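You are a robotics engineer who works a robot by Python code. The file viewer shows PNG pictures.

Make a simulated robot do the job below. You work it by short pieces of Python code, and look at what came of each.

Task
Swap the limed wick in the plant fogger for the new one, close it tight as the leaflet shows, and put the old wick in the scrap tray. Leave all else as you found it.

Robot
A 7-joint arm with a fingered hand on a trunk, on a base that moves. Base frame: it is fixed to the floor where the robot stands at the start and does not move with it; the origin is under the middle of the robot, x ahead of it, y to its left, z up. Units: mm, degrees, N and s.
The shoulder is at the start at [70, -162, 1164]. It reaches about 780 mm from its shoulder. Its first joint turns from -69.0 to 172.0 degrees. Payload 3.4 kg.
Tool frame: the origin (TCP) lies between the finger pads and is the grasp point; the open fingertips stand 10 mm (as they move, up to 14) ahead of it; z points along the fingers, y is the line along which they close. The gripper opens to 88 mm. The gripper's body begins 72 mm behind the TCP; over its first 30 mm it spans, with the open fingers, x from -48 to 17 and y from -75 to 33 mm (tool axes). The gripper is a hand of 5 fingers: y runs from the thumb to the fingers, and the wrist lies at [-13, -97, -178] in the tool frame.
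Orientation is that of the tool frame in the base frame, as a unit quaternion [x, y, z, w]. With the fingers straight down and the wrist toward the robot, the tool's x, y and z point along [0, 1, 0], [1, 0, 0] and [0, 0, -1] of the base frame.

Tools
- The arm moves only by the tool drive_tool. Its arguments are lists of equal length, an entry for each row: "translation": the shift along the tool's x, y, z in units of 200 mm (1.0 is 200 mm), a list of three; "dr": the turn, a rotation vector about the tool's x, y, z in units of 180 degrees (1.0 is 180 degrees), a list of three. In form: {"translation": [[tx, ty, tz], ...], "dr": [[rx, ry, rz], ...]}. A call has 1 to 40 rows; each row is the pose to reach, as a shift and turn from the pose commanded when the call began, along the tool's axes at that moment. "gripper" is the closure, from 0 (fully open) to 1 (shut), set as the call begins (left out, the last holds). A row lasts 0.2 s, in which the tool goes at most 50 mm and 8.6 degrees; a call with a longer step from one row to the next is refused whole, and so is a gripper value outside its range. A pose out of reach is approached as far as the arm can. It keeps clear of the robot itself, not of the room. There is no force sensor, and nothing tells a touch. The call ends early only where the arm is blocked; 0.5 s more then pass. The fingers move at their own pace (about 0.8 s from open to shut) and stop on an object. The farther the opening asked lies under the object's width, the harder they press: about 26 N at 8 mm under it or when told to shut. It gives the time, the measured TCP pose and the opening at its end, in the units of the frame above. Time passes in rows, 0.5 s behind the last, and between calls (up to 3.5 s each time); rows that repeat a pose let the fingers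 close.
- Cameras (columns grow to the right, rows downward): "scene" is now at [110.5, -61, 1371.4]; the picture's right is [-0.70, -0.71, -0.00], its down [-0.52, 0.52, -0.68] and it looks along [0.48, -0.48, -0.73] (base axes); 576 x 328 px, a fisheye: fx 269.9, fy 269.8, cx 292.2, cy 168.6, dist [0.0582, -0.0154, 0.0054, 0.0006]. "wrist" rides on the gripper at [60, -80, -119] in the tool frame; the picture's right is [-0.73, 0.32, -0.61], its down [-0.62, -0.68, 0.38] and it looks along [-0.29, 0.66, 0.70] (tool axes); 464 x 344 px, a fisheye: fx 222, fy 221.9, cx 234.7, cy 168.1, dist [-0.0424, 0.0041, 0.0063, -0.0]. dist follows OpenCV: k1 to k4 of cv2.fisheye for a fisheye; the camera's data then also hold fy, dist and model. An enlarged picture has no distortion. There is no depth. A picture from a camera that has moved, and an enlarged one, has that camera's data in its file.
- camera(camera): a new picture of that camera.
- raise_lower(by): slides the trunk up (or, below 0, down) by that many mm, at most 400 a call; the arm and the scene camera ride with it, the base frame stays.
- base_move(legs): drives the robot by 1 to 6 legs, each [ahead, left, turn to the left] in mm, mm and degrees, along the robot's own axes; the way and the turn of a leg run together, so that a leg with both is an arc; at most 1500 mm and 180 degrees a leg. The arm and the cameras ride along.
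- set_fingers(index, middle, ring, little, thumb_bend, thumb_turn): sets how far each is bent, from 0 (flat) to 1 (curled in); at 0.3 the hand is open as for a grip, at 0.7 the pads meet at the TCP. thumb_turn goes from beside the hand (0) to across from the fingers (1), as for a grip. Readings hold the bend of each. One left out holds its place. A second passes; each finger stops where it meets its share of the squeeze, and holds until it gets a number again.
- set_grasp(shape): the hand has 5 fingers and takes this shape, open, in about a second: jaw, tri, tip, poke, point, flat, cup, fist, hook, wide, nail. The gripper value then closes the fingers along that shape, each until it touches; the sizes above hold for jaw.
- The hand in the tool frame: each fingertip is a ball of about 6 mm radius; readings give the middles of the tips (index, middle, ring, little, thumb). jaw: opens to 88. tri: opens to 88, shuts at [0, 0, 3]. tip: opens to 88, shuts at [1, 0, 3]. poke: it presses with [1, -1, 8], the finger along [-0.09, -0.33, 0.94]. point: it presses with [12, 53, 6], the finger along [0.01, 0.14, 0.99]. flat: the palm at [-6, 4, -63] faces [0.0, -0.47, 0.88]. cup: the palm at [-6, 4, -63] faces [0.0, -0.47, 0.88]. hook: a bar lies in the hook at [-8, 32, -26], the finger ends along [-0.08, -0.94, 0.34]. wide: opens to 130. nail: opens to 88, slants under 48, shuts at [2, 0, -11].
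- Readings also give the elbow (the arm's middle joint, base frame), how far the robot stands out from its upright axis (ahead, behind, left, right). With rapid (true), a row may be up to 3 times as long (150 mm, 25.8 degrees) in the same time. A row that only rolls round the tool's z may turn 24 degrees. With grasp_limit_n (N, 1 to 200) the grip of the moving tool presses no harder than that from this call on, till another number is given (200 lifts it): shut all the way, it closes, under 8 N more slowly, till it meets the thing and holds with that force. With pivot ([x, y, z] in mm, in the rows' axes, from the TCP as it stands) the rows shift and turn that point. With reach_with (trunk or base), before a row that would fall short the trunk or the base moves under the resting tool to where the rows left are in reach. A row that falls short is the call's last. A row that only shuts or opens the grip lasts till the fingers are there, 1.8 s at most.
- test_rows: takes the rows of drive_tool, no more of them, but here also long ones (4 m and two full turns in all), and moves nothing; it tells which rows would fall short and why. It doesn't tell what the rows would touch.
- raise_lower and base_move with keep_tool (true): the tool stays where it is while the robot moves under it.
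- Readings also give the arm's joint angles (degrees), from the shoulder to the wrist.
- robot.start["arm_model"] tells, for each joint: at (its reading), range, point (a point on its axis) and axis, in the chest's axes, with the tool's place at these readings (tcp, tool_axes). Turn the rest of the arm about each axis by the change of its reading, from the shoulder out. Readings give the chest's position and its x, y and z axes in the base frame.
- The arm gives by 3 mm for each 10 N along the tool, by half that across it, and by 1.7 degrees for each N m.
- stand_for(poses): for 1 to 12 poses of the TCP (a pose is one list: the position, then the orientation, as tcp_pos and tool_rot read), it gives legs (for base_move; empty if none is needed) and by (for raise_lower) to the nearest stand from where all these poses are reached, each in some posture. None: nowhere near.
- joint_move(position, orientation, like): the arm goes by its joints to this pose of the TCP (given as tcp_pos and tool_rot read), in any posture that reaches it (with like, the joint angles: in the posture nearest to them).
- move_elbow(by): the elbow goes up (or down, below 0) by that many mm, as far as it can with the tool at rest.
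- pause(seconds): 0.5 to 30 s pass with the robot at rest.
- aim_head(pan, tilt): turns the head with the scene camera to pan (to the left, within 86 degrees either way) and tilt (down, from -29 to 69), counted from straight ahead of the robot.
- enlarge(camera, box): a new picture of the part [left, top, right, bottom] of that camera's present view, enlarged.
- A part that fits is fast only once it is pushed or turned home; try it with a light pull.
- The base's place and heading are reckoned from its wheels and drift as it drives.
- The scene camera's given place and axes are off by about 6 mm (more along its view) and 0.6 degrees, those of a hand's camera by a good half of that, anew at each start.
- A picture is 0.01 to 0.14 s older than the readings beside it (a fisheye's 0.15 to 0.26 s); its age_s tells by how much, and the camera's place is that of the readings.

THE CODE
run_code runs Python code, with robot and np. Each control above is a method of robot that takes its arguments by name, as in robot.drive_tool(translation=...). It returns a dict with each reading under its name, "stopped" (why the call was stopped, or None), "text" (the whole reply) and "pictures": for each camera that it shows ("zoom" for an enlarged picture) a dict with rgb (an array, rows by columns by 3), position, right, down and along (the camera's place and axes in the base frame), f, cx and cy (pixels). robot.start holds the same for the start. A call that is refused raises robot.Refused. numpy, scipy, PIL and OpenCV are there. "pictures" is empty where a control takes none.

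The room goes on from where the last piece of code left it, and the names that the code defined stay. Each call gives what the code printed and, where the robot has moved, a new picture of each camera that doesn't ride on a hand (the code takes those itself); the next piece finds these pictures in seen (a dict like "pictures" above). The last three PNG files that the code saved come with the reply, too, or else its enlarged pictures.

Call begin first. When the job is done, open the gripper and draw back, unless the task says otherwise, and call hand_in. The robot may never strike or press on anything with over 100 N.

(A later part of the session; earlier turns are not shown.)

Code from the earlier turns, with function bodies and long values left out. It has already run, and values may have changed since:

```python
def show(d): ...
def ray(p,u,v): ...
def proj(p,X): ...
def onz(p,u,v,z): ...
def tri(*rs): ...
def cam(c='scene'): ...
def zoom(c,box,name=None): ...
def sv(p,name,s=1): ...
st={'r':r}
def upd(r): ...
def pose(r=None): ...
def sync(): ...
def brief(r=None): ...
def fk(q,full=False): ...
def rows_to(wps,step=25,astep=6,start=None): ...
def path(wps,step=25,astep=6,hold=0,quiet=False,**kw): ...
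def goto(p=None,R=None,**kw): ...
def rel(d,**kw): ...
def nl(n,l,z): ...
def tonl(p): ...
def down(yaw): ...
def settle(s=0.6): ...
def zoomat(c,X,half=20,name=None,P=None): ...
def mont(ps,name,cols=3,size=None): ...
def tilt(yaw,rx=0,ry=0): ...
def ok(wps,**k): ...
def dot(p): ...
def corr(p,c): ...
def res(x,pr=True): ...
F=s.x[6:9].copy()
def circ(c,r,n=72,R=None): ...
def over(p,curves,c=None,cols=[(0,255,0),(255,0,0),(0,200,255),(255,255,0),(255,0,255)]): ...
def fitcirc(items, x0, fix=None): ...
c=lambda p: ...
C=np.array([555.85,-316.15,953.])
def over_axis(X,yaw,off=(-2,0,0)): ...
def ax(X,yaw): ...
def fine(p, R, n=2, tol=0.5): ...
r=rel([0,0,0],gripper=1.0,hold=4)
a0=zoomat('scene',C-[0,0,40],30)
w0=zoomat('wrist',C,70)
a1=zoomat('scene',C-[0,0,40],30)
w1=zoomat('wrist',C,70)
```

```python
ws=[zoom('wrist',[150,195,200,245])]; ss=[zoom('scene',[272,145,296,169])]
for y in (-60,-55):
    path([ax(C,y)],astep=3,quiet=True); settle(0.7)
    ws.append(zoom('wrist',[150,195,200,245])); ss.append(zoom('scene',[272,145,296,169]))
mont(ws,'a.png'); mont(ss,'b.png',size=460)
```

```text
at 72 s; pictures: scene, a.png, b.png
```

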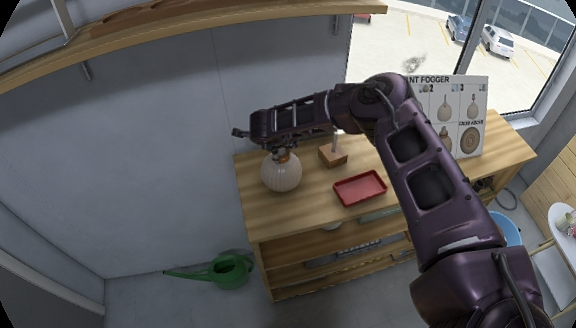

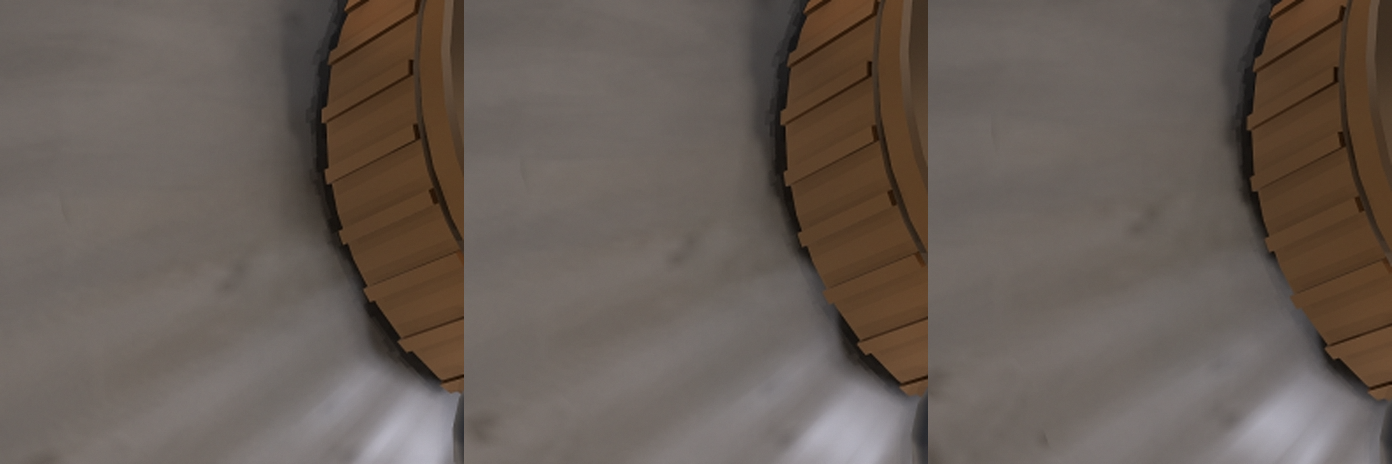

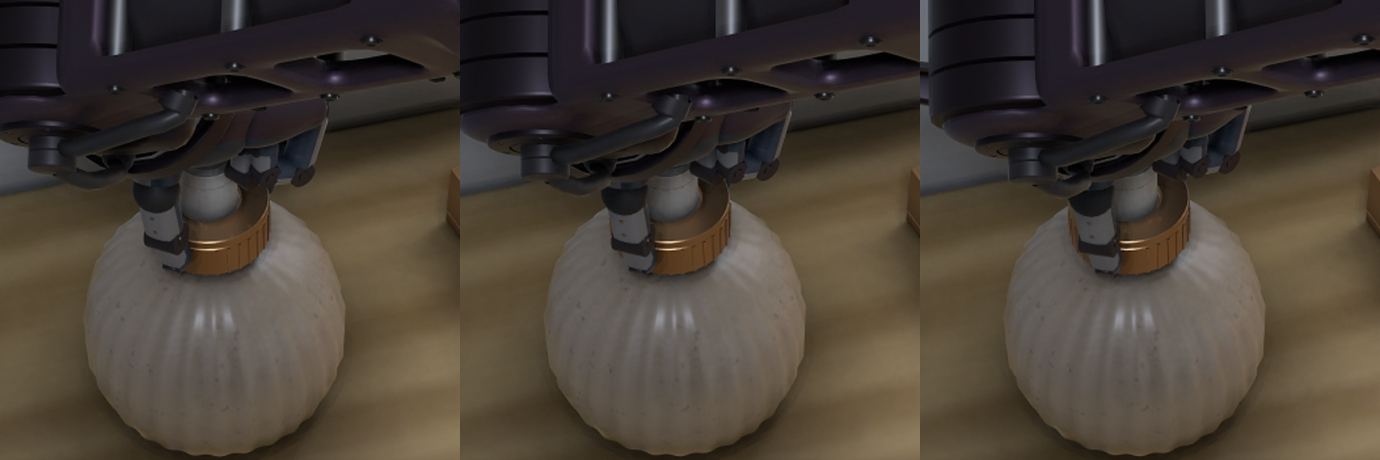

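```python
def turn(X,y0,y1,dz=0,**k):
    n=int(np.ceil(abs(y1-y0)/6)); 
    return path([ax(np.array(X)+[0,0,dz*i/n],y0+(y1-y0)*i/n) for i in range(1,n+1)],**k)
def grip(g,hold=3,**k):
    r=rel([0,0,0],gripper=g,hold=hold,quiet=True,**k); return r
turn(C,-55,5,0.5); settle(0.5); print(st['r']['fingertips'],st['r']['width'])
tot=90
grip(0.12); turn(C,5,-85,quiet=True); settle(0.7); brief()
wa=zoomat('wrist',C,70); 
grip(1.0); print(st['r']['fingertips'],st['r']['width'])
turn(C,-85,5,1); tot+=90
grip(0.12); turn(C,5,-85,quiet=True); settle(0.7); brief()
wb=zoomat('wrist',C,70)
mont([over(p,[circ([*F[:2],962],25.3),circ([*F[:2],941],26.2),circ([*F[:2],989.8],2.3)]) for p in (w0,wa,wb)],'a.png')
zoomat('scene',C-[0,0,40],30,'b.png');
```

```text
t 74.7 tcp [ 555.9 -316.7  955.8] x [-0.092  0.996 -0.001] y [0.996 0.092 0.001] z [ 0.001 -0.001 -1.   ] w 37.7 q [95.8, 25.4, -137.7, 72.5, -97.7, 15.5, -140.0] stopped None
[[6.4, 29.0, 2.7], [-8.2, 28.3, 3.4], [-21.1, -2.9, -54.7], [-31.0, -5.1, -58.1], [-0.9, -26.9, 2.3]] 38.0
t 81.2 tcp [ 555.2 -316.5  954.8] x [0.996 0.084 0.002] y [ 0.084 -0.996 -0.002] z [ 0.002  0.002 -1.   ] w 76.7 q [83.9, 7.9, -117.3, 50.7, -111.6, 79.8, -60.6] stopped None
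[[6.3, 28.1, 4.3], [-7.6, 26.8, 3.3], [-20.9, -5.7, -51.9], [-30.7, -6.4, -56.5], [0.4, -27.8, 3.8]] 36.6
t 87.0 tcp [ 555.8 -317.7  957.3] x [-0.089  0.996  0.001] y [0.996 0.089 0.001] z [ 0.001  0.001 -1.   ] w 36.4 q [91.9, 28.8, -128.4, 72.5, -101.8, 21.0, -142.8] stopped None
t 93.0 tcp [ 554.  -317.   956.3] x [0.996 0.09  0.004] y [ 0.09  -0.996 -0.002] z [ 0.004  0.002 -1.   ] w 77.5 q [86.2, 7.6, -121.4, 52.2, -108.1, 78.3, -59.4] stopped None
at 93 s; pictures: scene, a.png, b.png
```

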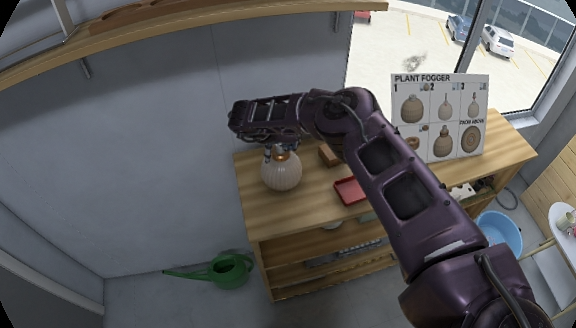

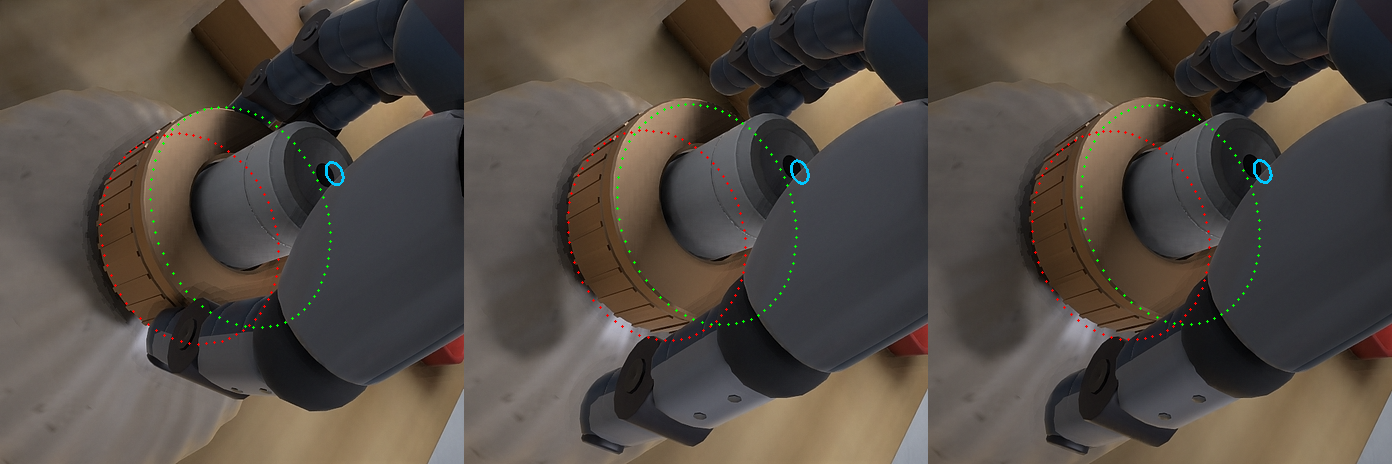

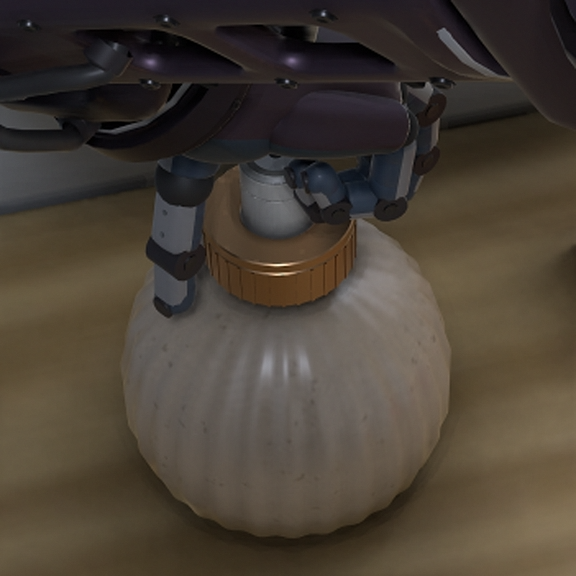

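```python
def resync(p,R):
    # make my tracked command equal the wanted pose after correcting
    fine(p,R,2); st['cp'],st['cR']=np.array(p,float),R
def stroke(z,dz=1):
    X=np.r_[C[:2],z]
    resync(X,down(-85))
    grip(1.0); print(st['r']['fingertips'],st['r']['width'])
    turn(X,-85,5,dz)
stroke(957); tot+=90
settle(0.6); wa=zoomat('wrist',C,70); sa=zoomat('scene',C-[0,0,40],30)
rel([0,0,4]); settle(0.7); brief(); wb=zoomat('wrist',C,70); sb=zoomat('scene',C-[0,0,40],30)
mont([wa,wb],'a.png',2); mont([sa,sb],'b.png',2)
```

```text
t 95.6 tcp [ 555.7 -316.5  956.1] x [ 0.996  0.088 -0.004] y [ 0.088 -0.996 -0.008] z [-0.004  0.008 -1.   ] w 77.5 q [86.0, 7.2, -121.0, 50.6, -107.5, 78.3, -61.0] stopped None
[[6.8, 27.6, 3.1], [-8.5, 27.5, 2.8], [-21.2, -6.1, -52.0], [-30.4, -7.4, -57.5], [0.1, -27.6, 3.3]] 37.2
t 101.5 tcp [ 556.2 -317.3  958.3] x [-0.092  0.996  0.004] y [ 0.996  0.092 -0.001] z [-0.002  0.004 -1.   ] w 36.7 q [94.5, 27.4, -132.6, 72.4, -96.5, 19.0, -144.6] stopped None
t 102.8 tcp [ 556.5 -317.8  958.2] x [-0.096  0.995  0.006] y [ 0.995  0.096 -0.005] z [-0.006  0.005 -1.   ] w 36.7 q [94.8, 27.6, -132.5, 72.9, -96.4, 19.2, -144.8] stopped None
t 103.5 tcp [ 556.4 -317.9  958.2] x [-0.096  0.995  0.006] y [ 0.995  0.096 -0.005] z [-0.006  0.005 -1.   ] w 36.7 q [94.8, 27.6, -132.5, 72.9, -96.4, 19.2, -144.8] stopped None
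at 104 s; pictures: scene, a.png, b.png
```

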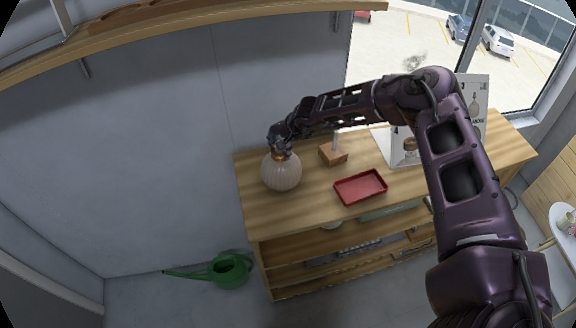

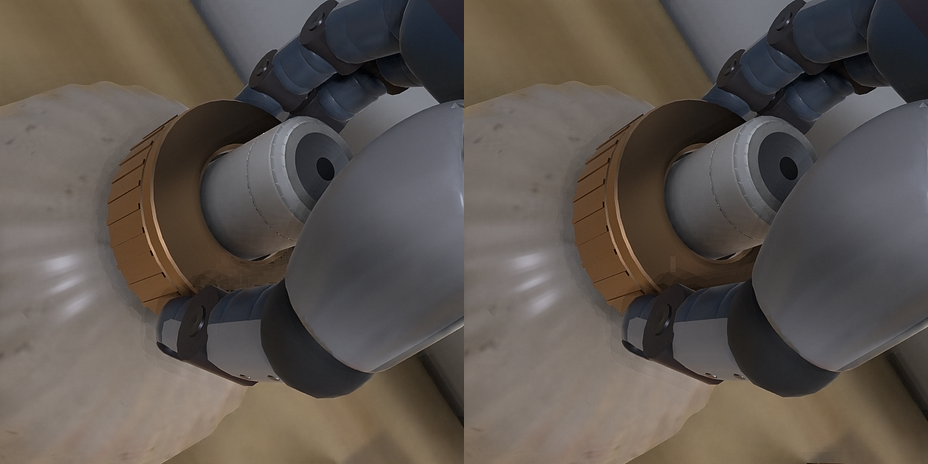

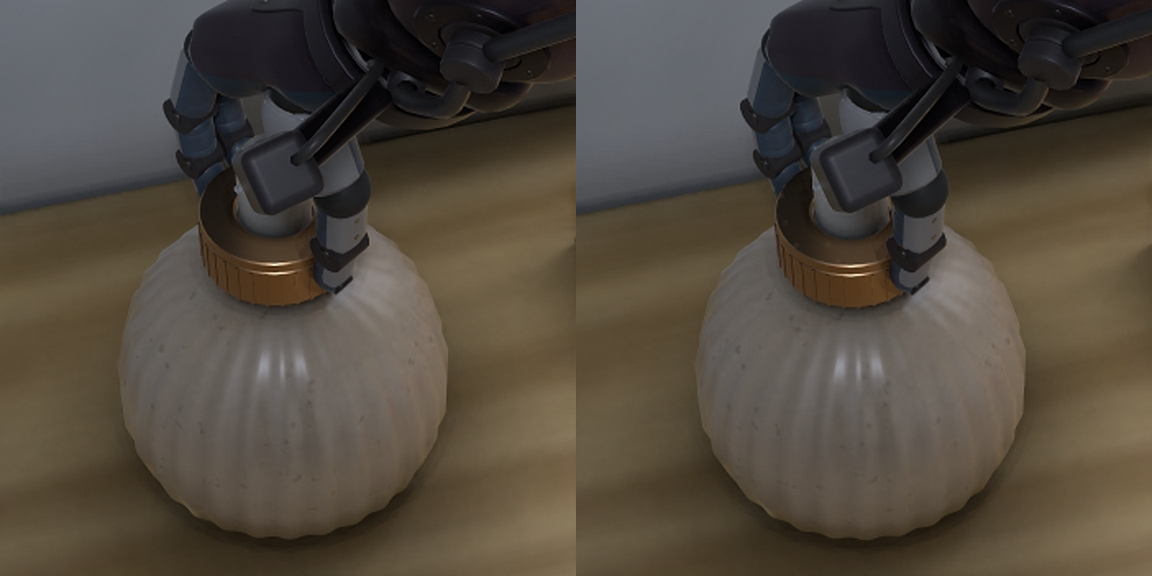

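```python
def back(y=5):
    X=st['cp'].copy(); grip(0.12); turn(X,y,-85,quiet=True)
rel([0,0,-4],quiet=True); back(); settle(0.7)
w3=zoomat('wrist',C,70); s3=zoomat('scene',C-[0,0,40],30)
stroke(958); tot+=90
settle(0.6); brief(); wa=zoomat('wrist',C,70); sa=zoomat('scene',C-[0,0,40],30)
rel([0,0,5]); settle(0.7); brief(); wb=zoomat('wrist',C,70); sb=zoomat('scene',C-[0,0,40],30)
mont([w3,wa,wb],'a.png',3); mont([s3,sa,sb],'b.png',3,size=460)
```

```text
t 112.9 tcp [ 557.  -315.2  957.7] x [ 0.996  0.088 -0.002] y [ 0.088 -0.996 -0.   ] z [-0.002 -0.    -1.   ] w 79.1 q [85.0, 7.3, -118.3, 50.2, -110.2, 79.9, -61.3] stopped None
[[5.6, 31.2, 5.1], [-8.2, 29.5, 2.9], [-20.7, -5.4, -52.2], [-31.5, -5.1, -57.6], [1.0, -25.8, 2.1]] 45.6
t 118.8 tcp [ 555.8 -315.9  958.1] x [-0.089  0.996 -0.006] y [ 0.996  0.089 -0.   ] z [ 0.    -0.006 -1.   ] w 45.2 q [94.8, 27.2, -132.9, 73.1, -99.2, 19.2, -141.6] stopped None
t 119.4 tcp [ 556.2 -316.3  958. ] x [-0.089  0.996 -0.006] y [ 0.996  0.089 -0.   ] z [ 0.    -0.006 -1.   ] w 43.8 q [94.9, 27.2, -132.9, 73.1, -99.3, 19.3, -141.5] stopped None
t 119.9 tcp [ 556.  -316.2  959.6] x [-0.092  0.996 -0.004] y [ 0.996  0.092 -0.004] z [-0.004 -0.004 -1.   ] w 44.7 q [95.2, 27.2, -132.9, 73.3, -98.7, 19.6, -142.1] stopped None
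t 120.6 tcp [ 555.5 -316.2  959.8] x [-0.092  0.996 -0.007] y [ 0.996  0.092 -0.005] z [-0.004 -0.007 -1.   ] w 44.8 q [95.2, 27.3, -132.9, 73.5, -98.9, 19.6, -141.9] stopped None
at 121 s; pictures: scene, a.png, b.png
```

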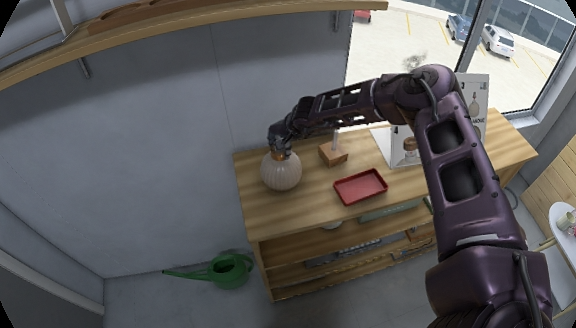

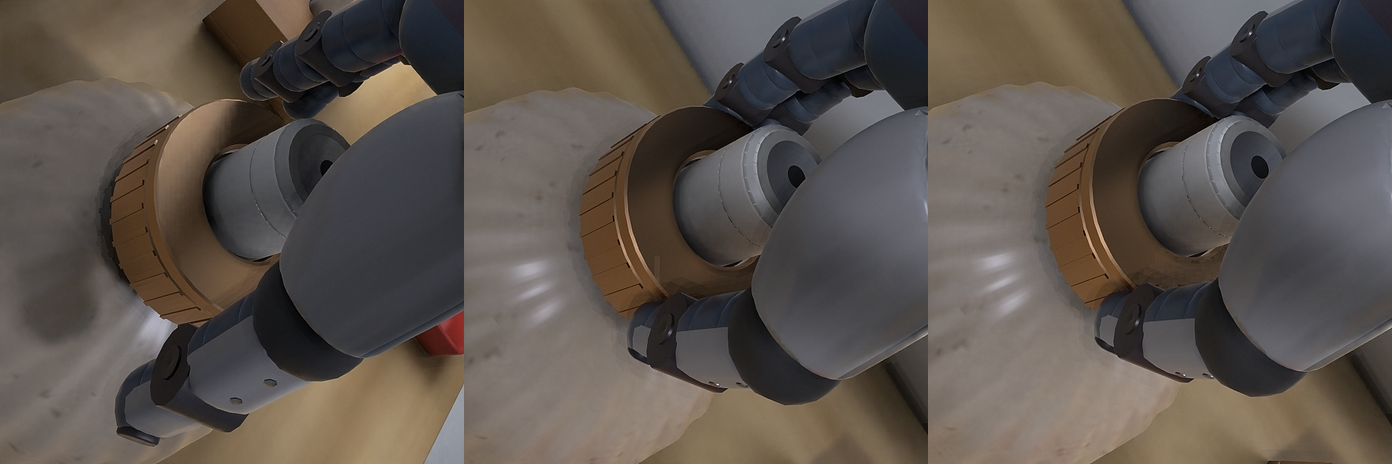

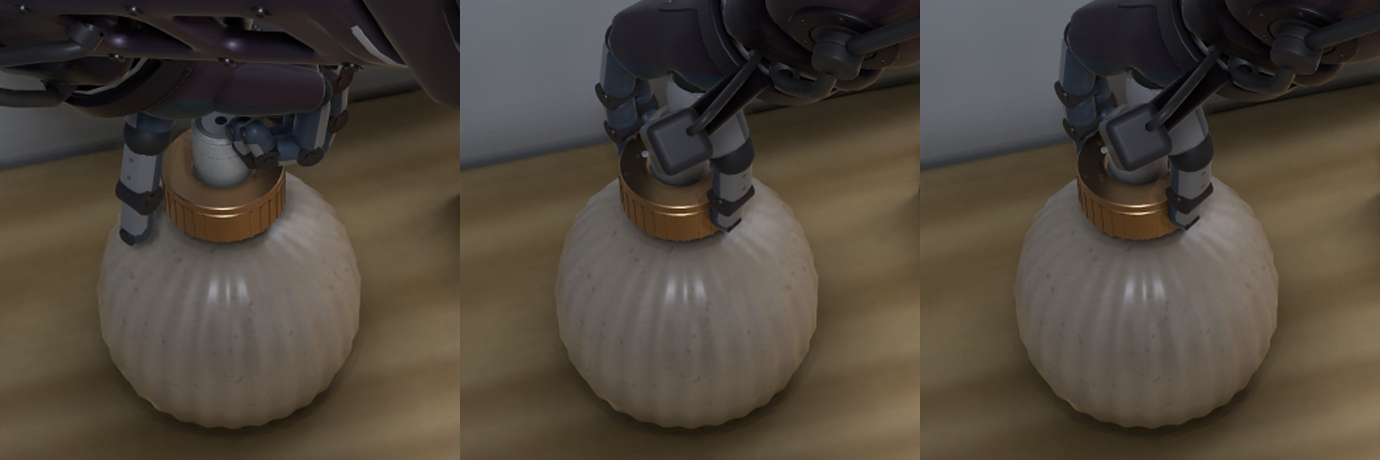

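```python
def cycle(z,pull=4,prev=5):
    global tot
    if prev: rel([0,0,-prev],quiet=True)
    back(); settle(0.7)
    w3=zoomat('wrist',C,70); s3=zoomat('scene',C-[0,0,40],30)
    stroke(z); tot+=90
    settle(0.6); brief(); wa=zoomat('wrist',C,70); sa=zoomat('scene',C-[0,0,40],30)
    rel([0,0,pull]); settle(0.7); brief(); wb=zoomat('wrist',C,70); sb=zoomat('scene',C-[0,0,40],30)
    mont([w3,wa,wb],'a.png',3); mont([s3,sa,sb],'b.png',3,size=460); print('total',tot)
cycle(958.5,4,5)
```

```text
t 129.9 tcp [ 555.9 -318.3  959. ] x [ 0.997  0.082 -0.004] y [ 0.082 -0.997 -0.002] z [-0.004  0.002 -1.   ] w 78.2 q [87.1, 7.1, -122.1, 51.2, -106.4, 78.7, -60.6] stopped None
[[7.0, 26.0, 3.3], [-8.4, 25.0, 3.4], [-20.3, -5.7, -50.0], [-30.0, -7.0, -54.7], [-0.3, -29.2, 3.7]] 37.1
t 135.9 tcp [ 559.  -315.7  959.1] x [-0.086  0.996 -0.006] y [0.996 0.086 0.003] z [ 0.003 -0.006 -1.   ] w 36.7 q [95.5, 27.5, -132.5, 73.5, -98.7, 19.9, -142.1] stopped None
t 136.5 tcp [ 559.  -315.7  959.1] x [-0.086  0.996 -0.004] y [0.996 0.086 0.004] z [ 0.004 -0.004 -1.   ] w 36.7 q [95.5, 27.5, -132.4, 73.5, -98.7, 19.9, -142.2] stopped None
t 137.0 tcp [ 557.  -316.3  958.9] x [-0.086  0.996 -0.004] y [ 0.996  0.086 -0.002] z [-0.001 -0.004 -1.   ] w 36.3 q [95.7, 27.7, -132.4, 73.9, -98.6, 20.1, -142.3] stopped None
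t 137.7 tcp [ 556.7 -316.4  959. ] x [-0.089  0.996 -0.004] y [0.996 0.089 0.001] z [ 0.002 -0.004 -1.   ] w 36.3 q [95.8, 27.8, -132.5, 74.0, -98.8, 20.0, -142.1] stopped None
total 450
at 138 s; pictures: scene, a.png, b.png
```

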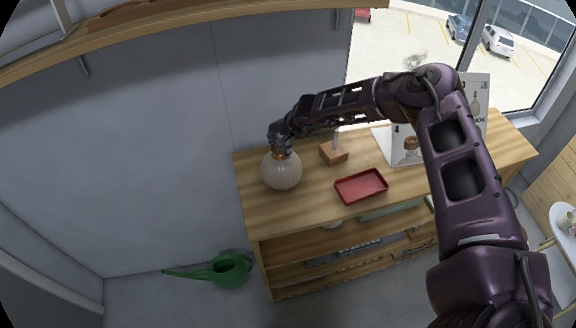

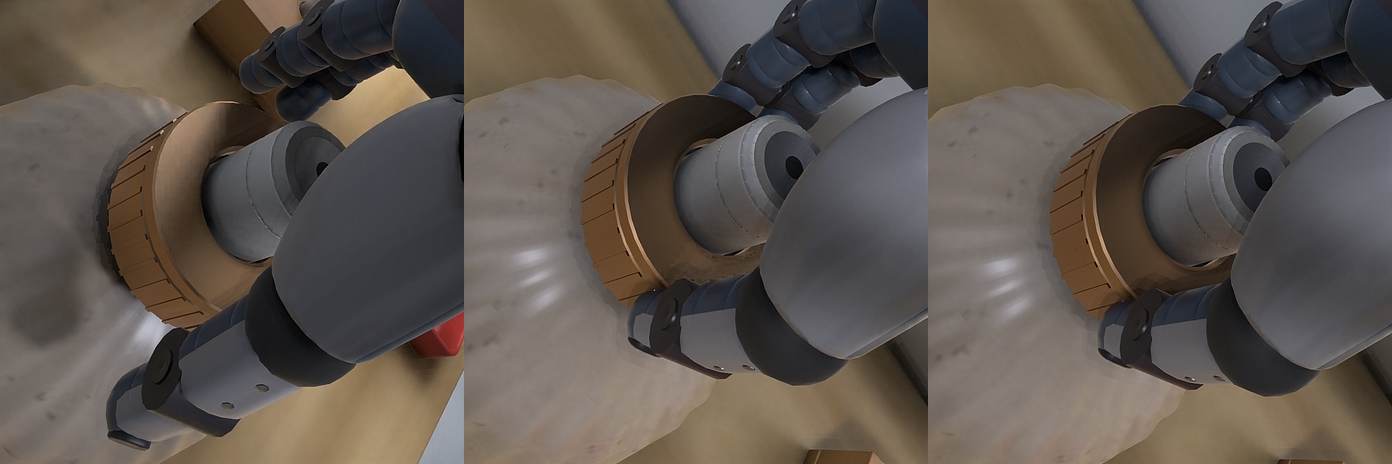

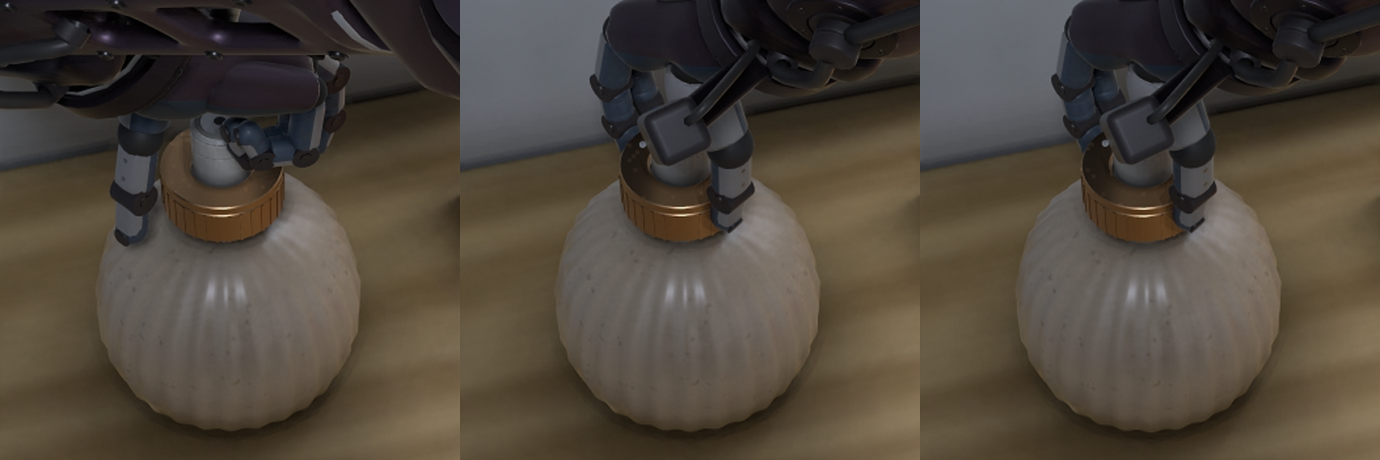

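```python
wa=zoomat('wrist',C,70); sa=zoomat('scene',C-[0,0,40],30)
rel([0,0,4]); settle(0.7); brief(); wb=zoomat('wrist',C,70); sb=zoomat('scene',C-[0,0,40],30)
mont([wa,wb],'a.png',2); mont([sa,sb],'b.png',2)
```

```text
t 138.3 tcp [ 556.9 -319.2  962.8] x [-0.088  0.996 -0.004] y [ 0.996  0.088 -0.007] z [-0.007 -0.005 -1.   ] w 35.5 q [96.1, 28.0, -132.2, 74.0, -97.2, 20.6, -143.7] stopped None
t 139.1 tcp [ 557.3 -317.9  964.1] x [-0.088  0.996 -0.001] y [ 0.996  0.088 -0.004] z [-0.004 -0.002 -1.   ] w 35.5 q [96.1, 27.9, -132.2, 73.9, -97.0, 20.6, -143.8] stopped None
at 139 s; pictures: scene, a.png, b.png
```

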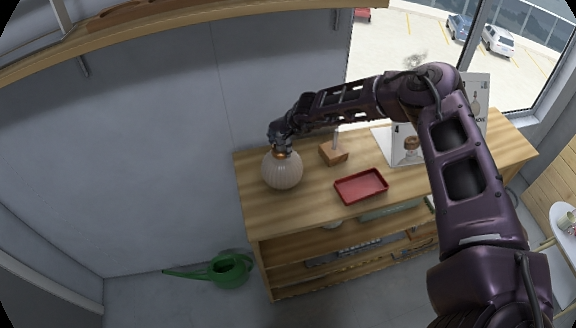

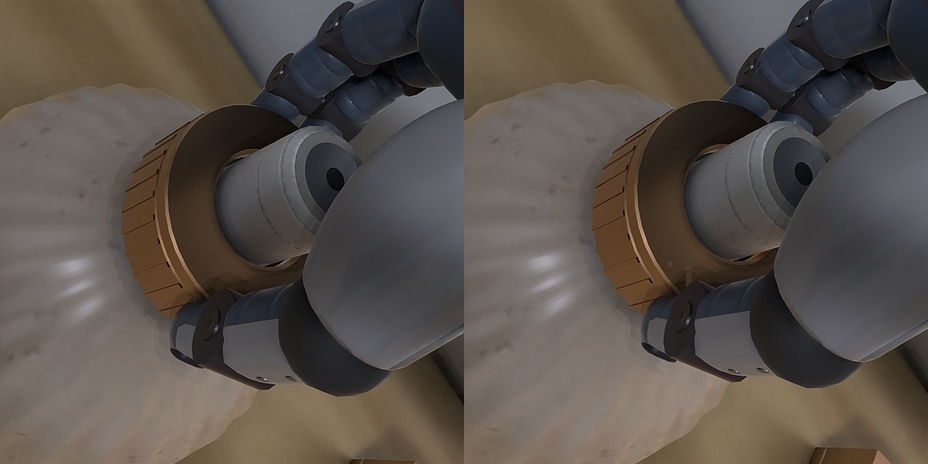

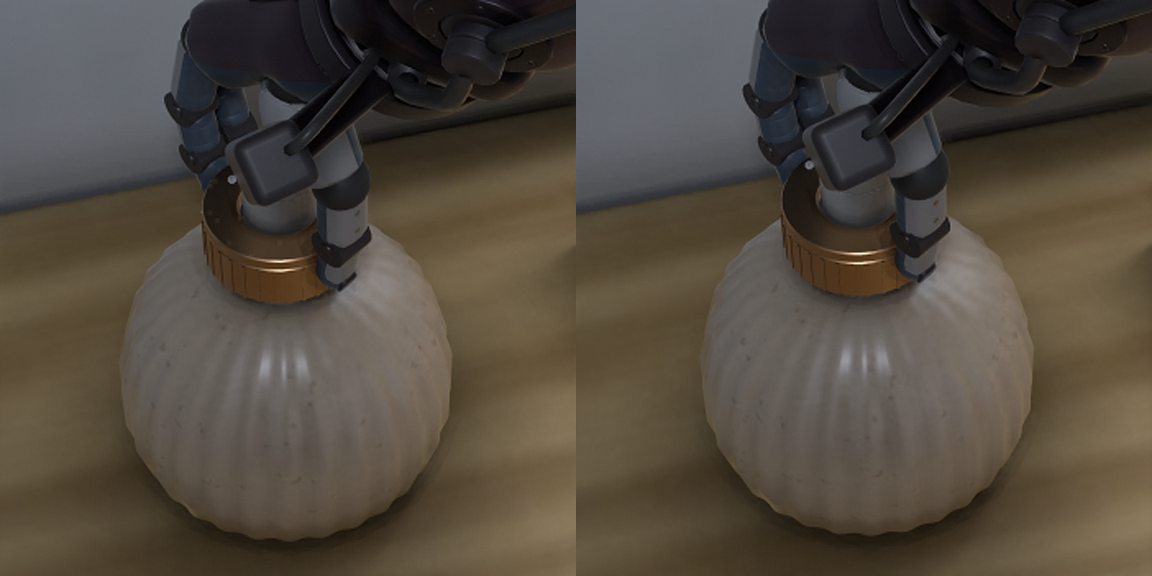

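```python
rel([0,0,-8],step=3); settle(0.5); brief()
back(); settle(0.7)
ws=[zoom('wrist',[170,160,260,250])]; ss=[zoomat('scene',C-[0,0,40],30)]
for k in range(2):
    stroke(959+k*0.7); tot+=90
    back(); settle(0.7)
    ws.append(zoom('wrist',[170,160,260,250])); ss.append(zoomat('scene',C-[0,0,40],30))
mont(ws,'a.png',3); mont(ss,'b.png',3,size=460); print(tot)
```

```text
t 140.0 tcp [ 557.4 -317.6  960.6] x [-0.086  0.996 -0.001] y [ 0.996  0.086 -0.001] z [-0.001 -0.001 -1.   ] w 35.5 q [95.4, 27.7, -132.1, 73.2, -97.6, 20.2, -143.5] stopped None
t 140.5 tcp [ 557.4 -317.5  960.5] x [-0.086  0.996 -0.001] y [ 0.996  0.086 -0.001] z [-0.001 -0.001 -1.   ] w 35.5 q [95.4, 27.7, -132.1, 73.2, -97.5, 20.2, -143.5] stopped None
t 148.9 tcp [ 553.  -315.6  959.4] x [0.996 0.086 0.   ] y [ 0.086 -0.996  0.   ] z [ 0.  0. -1.] w 77.4 q [87.3, 8.0, -120.7, 53.4, -108.0, 79.7, -59.5] stopped None
[[6.3, 30.2, 3.2], [-7.2, 30.5, 3.6], [-21.0, -6.2, -52.3], [-30.7, -6.3, -57.2], [-0.1, -25.4, 3.2]] 38.5
t 155.0 tcp [ 553.3 -318.5  961.6] x [-0.093  0.996 -0.01 ] y [0.996 0.093 0.001] z [ 0.002 -0.01  -1.   ] w 37.3 q [96.1, 28.4, -132.2, 75.1, -100.6, 20.5, -141.0] stopped None
t 163.8 tcp [ 555.5 -319.   959.3] x [ 0.996  0.084 -0.002] y [ 0.084 -0.996 -0.002] z [-0.002  0.002 -1.   ] w 78.8 q [87.2, 7.8, -120.6, 52.1, -107.6, 79.6, -60.7] stopped None
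[[7.5, 30.5, 5.6], [-7.7, 30.0, 2.3], [-21.1, -5.9, -53.3], [-30.0, -5.3, -57.0], [0.0, -26.0, 1.5]] 45.7
t 169.6 tcp [ 553.6 -320.5  961.4] x [-0.081  0.997  0.   ] y [ 0.997  0.081 -0.008] z [-0.008 -0.    -1.   ] w 45.8 q [94.8, 27.8, -131.9, 73.0, -97.5, 20.4, -143.6] stopped None
630
at 176 s; pictures: scene, a.png, b.png
```

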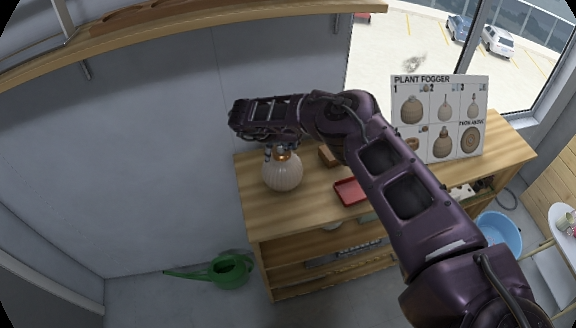

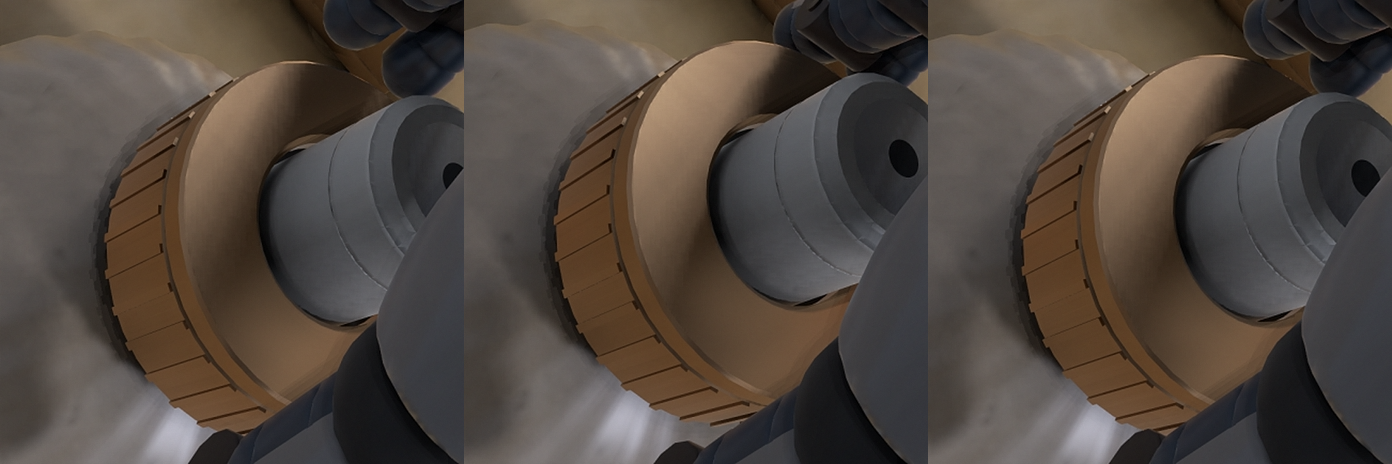

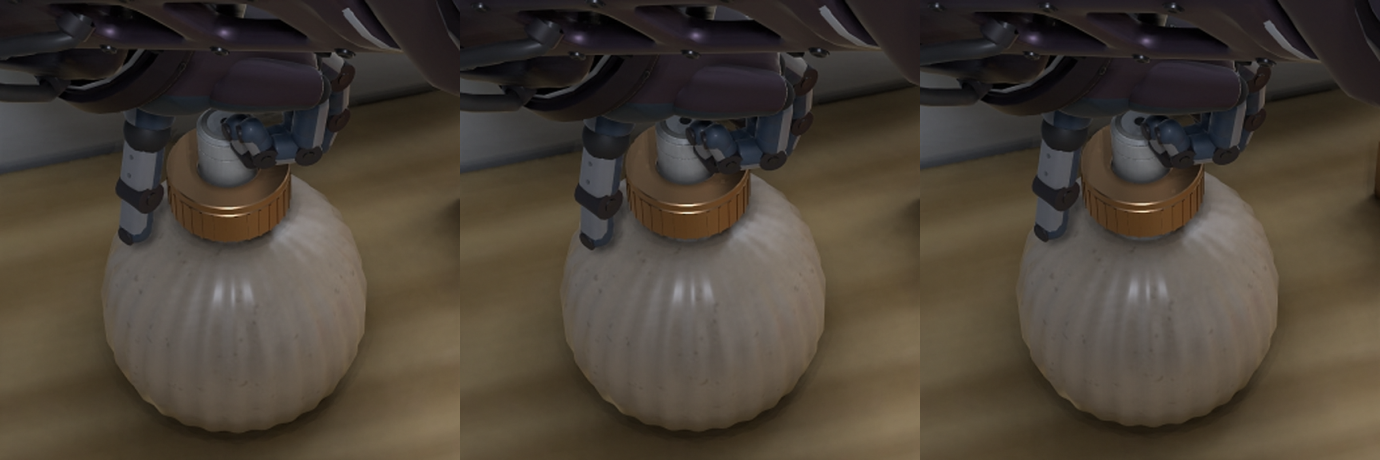

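```python
print(onz(c(ws[2]),1365-928,178,989.8), onz(c(ws[1]),904-464,158,989.8), onz(c(w0),325,174,989.8), pose()[0], st['cp'])
def centre(p,pts,z,r):
    return fitcirc([(c(p),pts)],[*C[:2],z,r],fix={2:z,3:r})
```

```text
[ 556.212 -316.191  989.8  ] [ 557.112 -316.669  989.8  ] [ 557.583 -314.092  989.8  ] [ 554.8 -317.2  960.5] [ 555.85 -316.15  960.7 ]
at 176 s; pictures: none, as the robot has not moved
```

```python
C[:2]=[554.8,-317.6]
def stroke(z,dz=1):
    X=np.r_[C[:2],z]
    goto(X,down(-85),quiet=True); settle(0.5); brief()
    grip(1.0); print(st['r']['fingertips'],st['r']['width'])
    turn(X,-85,5,dz)
stroke(960); tot+=90
settle(0.6); wa=zoomat('wrist',C,70); sa=zoomat('scene',C-[0,0,40],30)
rel([0,0,6],step=3); settle(0.7); brief(); wb=zoomat('wrist',C,70); sb=zoomat('scene',C-[0,0,40],30)
mont([wa,wb],'a.png',2); mont([sa,sb],'b.png',2)
```

```text
t 176.7 tcp [ 554.8 -319.9  960.4] x [0.996 0.086 0.   ] y [ 0.086 -0.996 -0.006] z [-0.     0.006 -1.   ] w 80.1 q [85.2, 8.1, -119.1, 51.2, -109.6, 79.2, -60.7] stopped None
[[7.3, 30.4, 5.6], [-8.0, 28.1, 3.0], [-20.9, -6.0, -52.4], [-30.3, -7.3, -57.1], [0.2, -27.0, 2.7]] 45.0
t 182.6 tcp [ 555.1 -321.3  961.3] x [-0.081  0.997  0.003] y [ 0.997  0.081 -0.003] z [-0.003  0.003 -1.   ] w 44.8 q [94.5, 27.4, -133.1, 72.5, -97.9, 18.8, -142.5] stopped None
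t 184.0 tcp [ 552.8 -321.3  964.9] x [-0.081  0.997  0.003] y [ 0.997  0.081 -0.003] z [-0.003  0.003 -1.   ] w 44.8 q [95.2, 27.7, -133.1, 73.3, -98.0, 19.2, -142.4] stopped None
t 184.7 tcp [ 552.7 -320.9  965.3] x [-0.081  0.997  0.006] y [ 0.997  0.081 -0.003] z [-0.003  0.006 -1.   ] w 44.6 q [95.2, 27.8, -133.0, 73.4, -98.0, 19.2, -142.3] stopped None
at 185 s; pictures: scene, a.png, b.png
```

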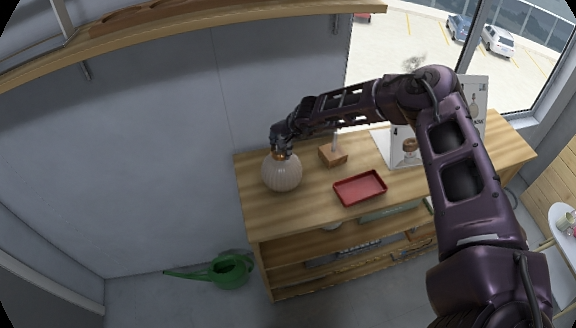

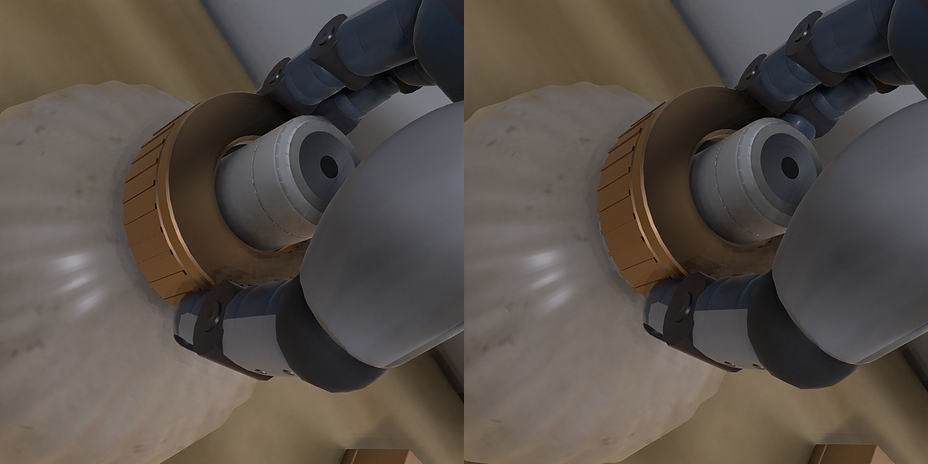

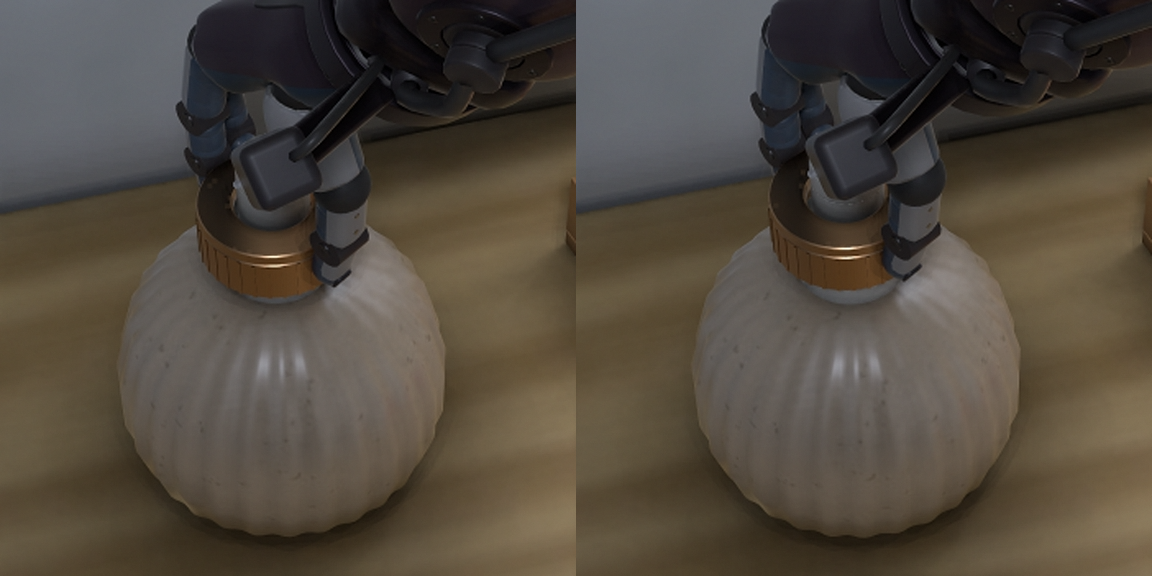

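```python
ws=[];ss=[]
for k in range(3):
    rel([0,0,12],step=4); settle(0.7)
    ws.append(zoom('wrist',[130,140,270,280])); ss.append(zoomat('scene',C-[0,0,10],30))
    if k==0:
        pass
mont(ws,'a.png',3); mont(ss,'b.png',3,size=460)
```

```text
t 185.8 tcp [ 554.7 -320.5  978.8] x [-0.078  0.997  0.006] y [0.997 0.078 0.   ] z [-0.     0.006 -1.   ] w 16.1 q [96.9, 28.4, -132.6, 74.5, -96.7, 20.4, -143.4] stopped None
t 188.1 tcp [ 556.6 -318.7  992.9] x [-0.081  0.997  0.006] y [0.997 0.081 0.003] z [ 0.003  0.006 -1.   ] w 0.2 q [98.4, 29.0, -132.0, 75.6, -95.2, 21.6, -144.8] stopped None
t 190.3 tcp [ 554.5 -319.9 1003.8] x [-0.078  0.997  0.006] y [ 0.997  0.078 -0.003] z [-0.003  0.006 -1.   ] w 0.2 q [99.9, 29.8, -131.6, 76.9, -94.2, 22.9, -145.6] stopped None
at 191 s; pictures: scene, a.png, b.png
```

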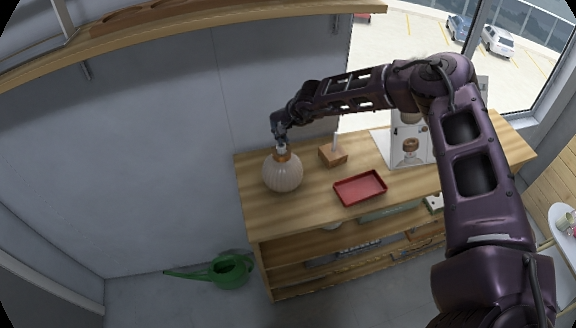

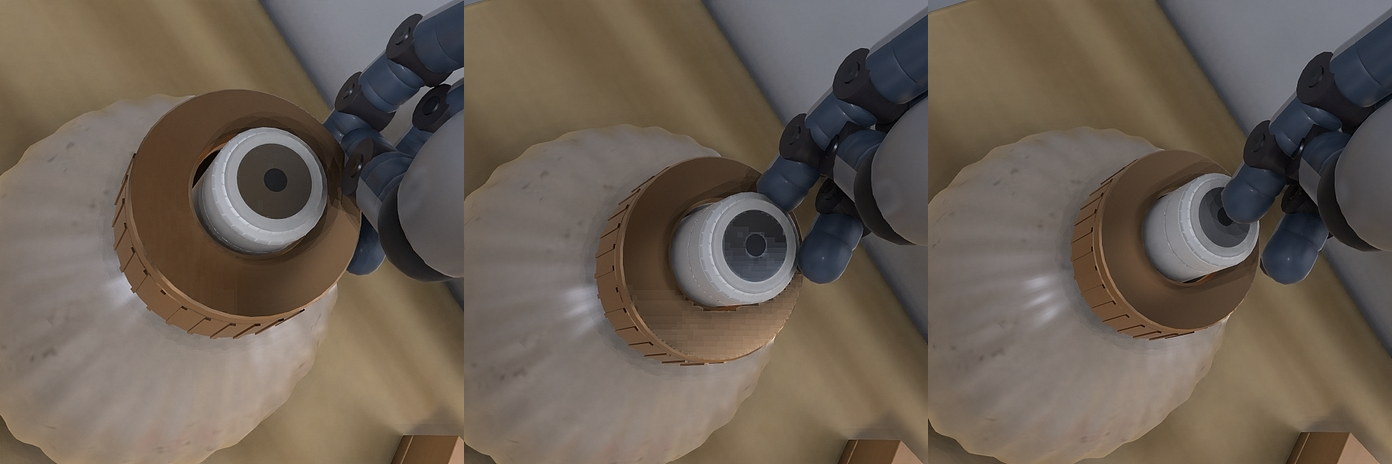

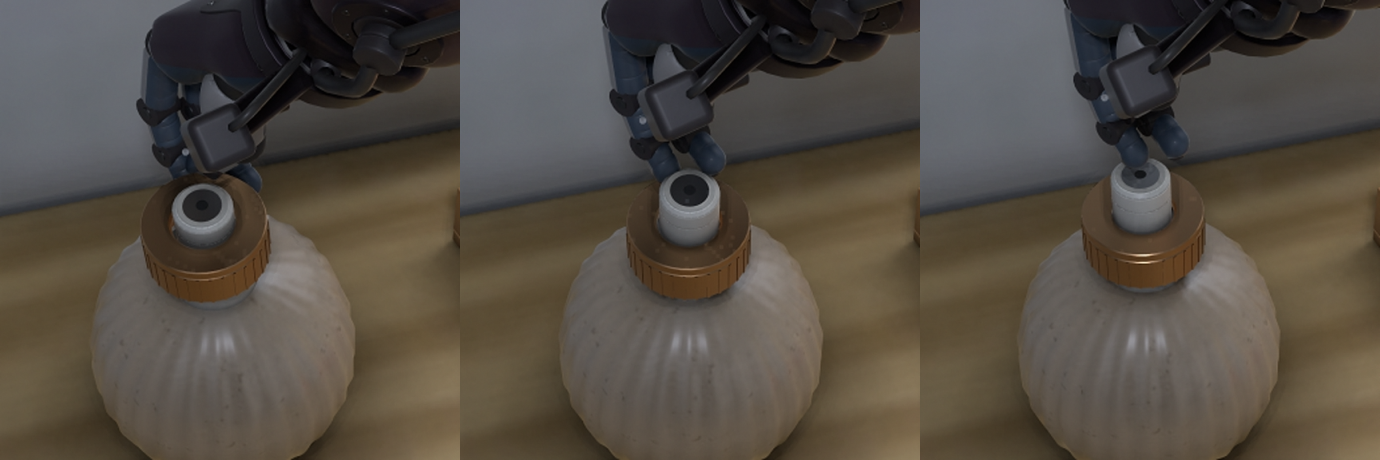

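```python
rel([0,0,30],quiet=True); grip(0.1)
vs=[]
for R,off in [(down(-5),(30,30,45)),(down(-45),(25,15,40)),(down(-85),(20,10,40)),(tilt(-45,-15,0),(30,40,30))]:
    p=F-R.apply(off); goto(p,R); settle(0.8); vs.append(zoomat('wrist',F-[0,0,15],45))
mont(vs,'a.png',2)
zoomat('scene',C-[0,0,30],30,'b.png');
```

```text
t 194.5 tcp [ 523.9 -343.8 1034.9] x [0.092 0.996 0.008] y [ 0.996 -0.092 -0.   ] z [ 0.     0.008 -1.   ] w 79.1 q [102.1, 39.2, -124.6, 88.2, -110.4, 34.9, -127.7] stopped None
t 197.0 tcp [ 527.4 -323.9 1029.3] x [0.708 0.706 0.005] y [ 0.706 -0.708 -0.007] z [-0.001  0.008 -1.   ] w 79.1 q [99.1, 29.1, -120.2, 88.7, -121.3, 65.2, -79.9] stopped None
t 199.5 tcp [ 534.8 -308.6 1030.3] x [ 0.997  0.082 -0.004] y [ 0.082 -0.997 -0.   ] z [-0.004 -0.    -1.   ] w 79.1 q [99.6, 11.0, -127.3, 68.1, -99.0, 81.4, -54.4] stopped None
t 202.4 tcp [ 502.7 -305.3 1008.6] x [0.71  0.704 0.006] y [ 0.679 -0.688  0.256] z [ 0.184 -0.177 -0.967] w 79.1 q [105.8, 19.0, -141.2, 103.0, -137.9, 69.1, -45.3] stopped None
at 203 s; pictures: scene, a.png, b.png
```

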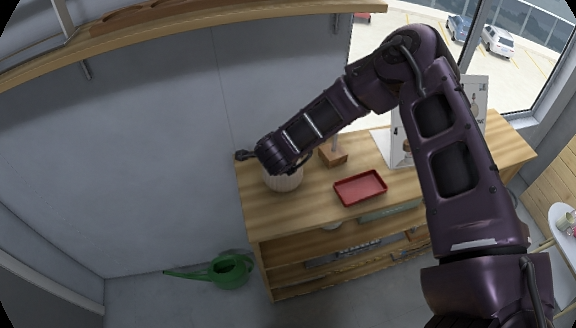

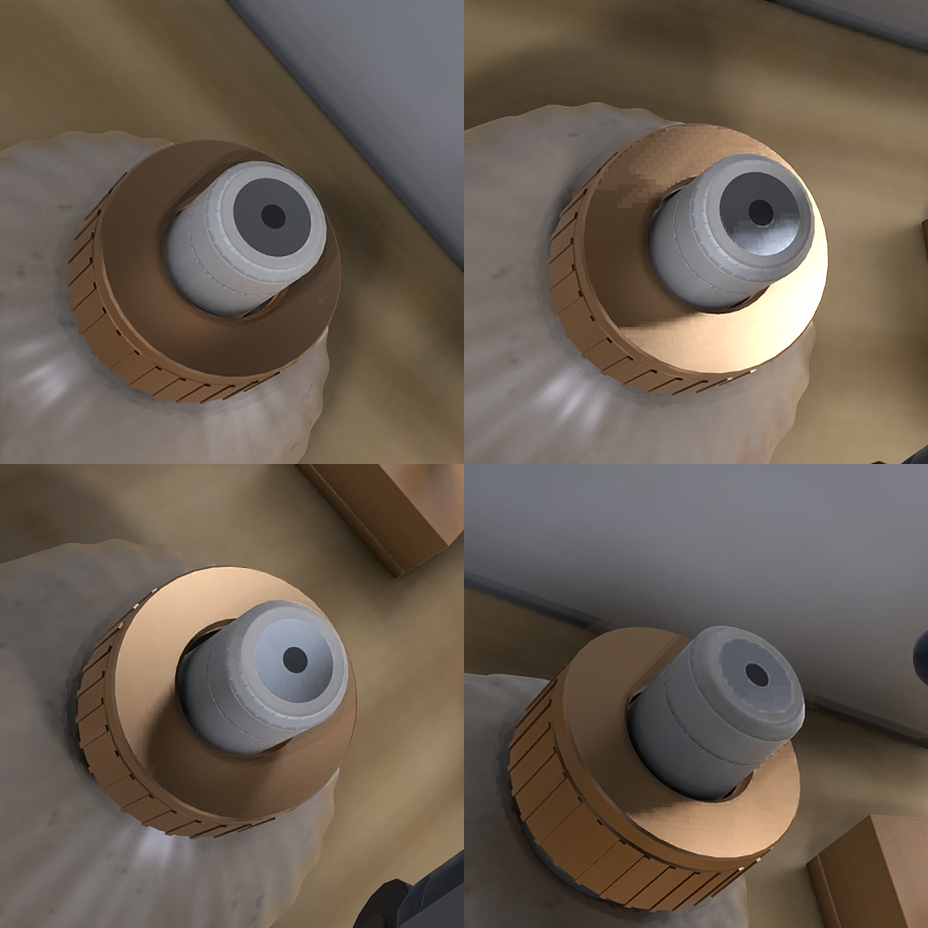

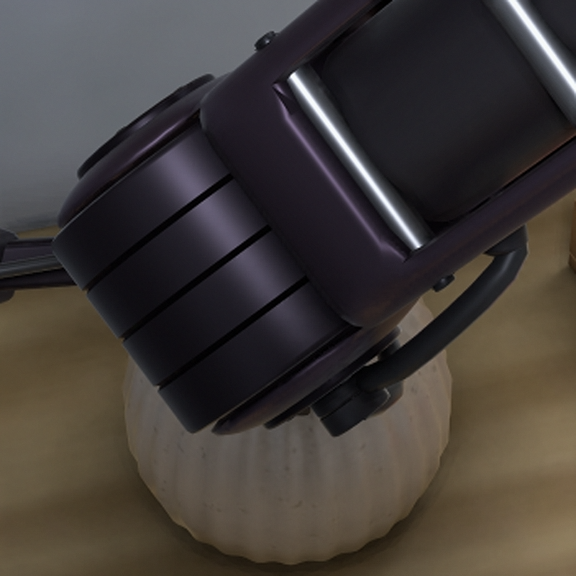

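```python
uv=[(273.3,216.3),(760.5-464,212.3),(295.3,659.5-464),(757.3-464,674.3-464)]
obs2=[(p,np.array(u)) for p,u in zip(vs,uv)]
X,e=tri(*[ray(c(p),*u) for p,u in obs2]); print(X,e)
print(fitcirc([(c(vs[0]),[(101,265),(205,141),(341,265),(235,372),(140,342),(135,170)]),(c(vs[1]),[(585-464,245),(690-464,124),(828-464,255),(720-464,374),(625-464,340)]),(c(vs[2]),[(116,690-464),(225,566-464),(357,700-464),(245,817-464),(150,780-464)]),(c(vs[3]),[(562-464,710-464),(635-464,627-464),(800-464,790-464),(725-464,856-464)])],[*X[:2],967,25.3]))
F2=X.copy()
C[:2]=X[:2]
path([ax([*C[:2],1035],-45)]); sync()
goto([*C[:2],962],down(-45),step=12); settle(0.8); brief()
v5=zoom('wrist',[150,140,290,280],'a.png')
zoomat('scene',C-[0,0,10],30,'b.png');
```

```text
[ 553.516 -317.743  987.55 ] [0.9, 0.7, 0.4, 0.4]
(array([ 553.801, -318.284,  965.64 ,   25.615]), array([ 0.88,  0.31, -0.4 , -1.69,  0.77,  0.32, -1.3 , -0.1 ,  1.1 ,
        0.07, -0.25, -0.18,  0.49, -0.04, -0.78,  0.26,  0.96, -0.64,
        0.11,  0.12]))
t 204.2 tcp [ 554.  -321.5 1036.1] x [ 0.708  0.706 -0.001] y [ 0.706 -0.708 -0.007] z [-0.006  0.004 -1.   ] w 79.1 q [101.8, 22.8, -125.6, 80.5, -114.3, 60.2, -82.3] stopped None
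t 206.1 tcp [ 552.3 -314.5  959.7] x [0.708 0.706 0.005] y [ 0.706 -0.708  0.004] z [ 0.006  0.    -1.   ] w 79.1 q [92.5, 19.8, -127.5, 75.5, -122.2, 56.0, -75.7] stopped None
t 206.9 tcp [ 552.7 -314.3  959.9] x [0.708 0.706 0.005] y [ 0.706 -0.708  0.004] z [ 0.006  0.    -1.   ] w 79.1 q [92.5, 19.7, -127.4, 75.4, -122.1, 56.0, -75.8] stopped None
at 207 s; pictures: scene, a.png, b.png
```

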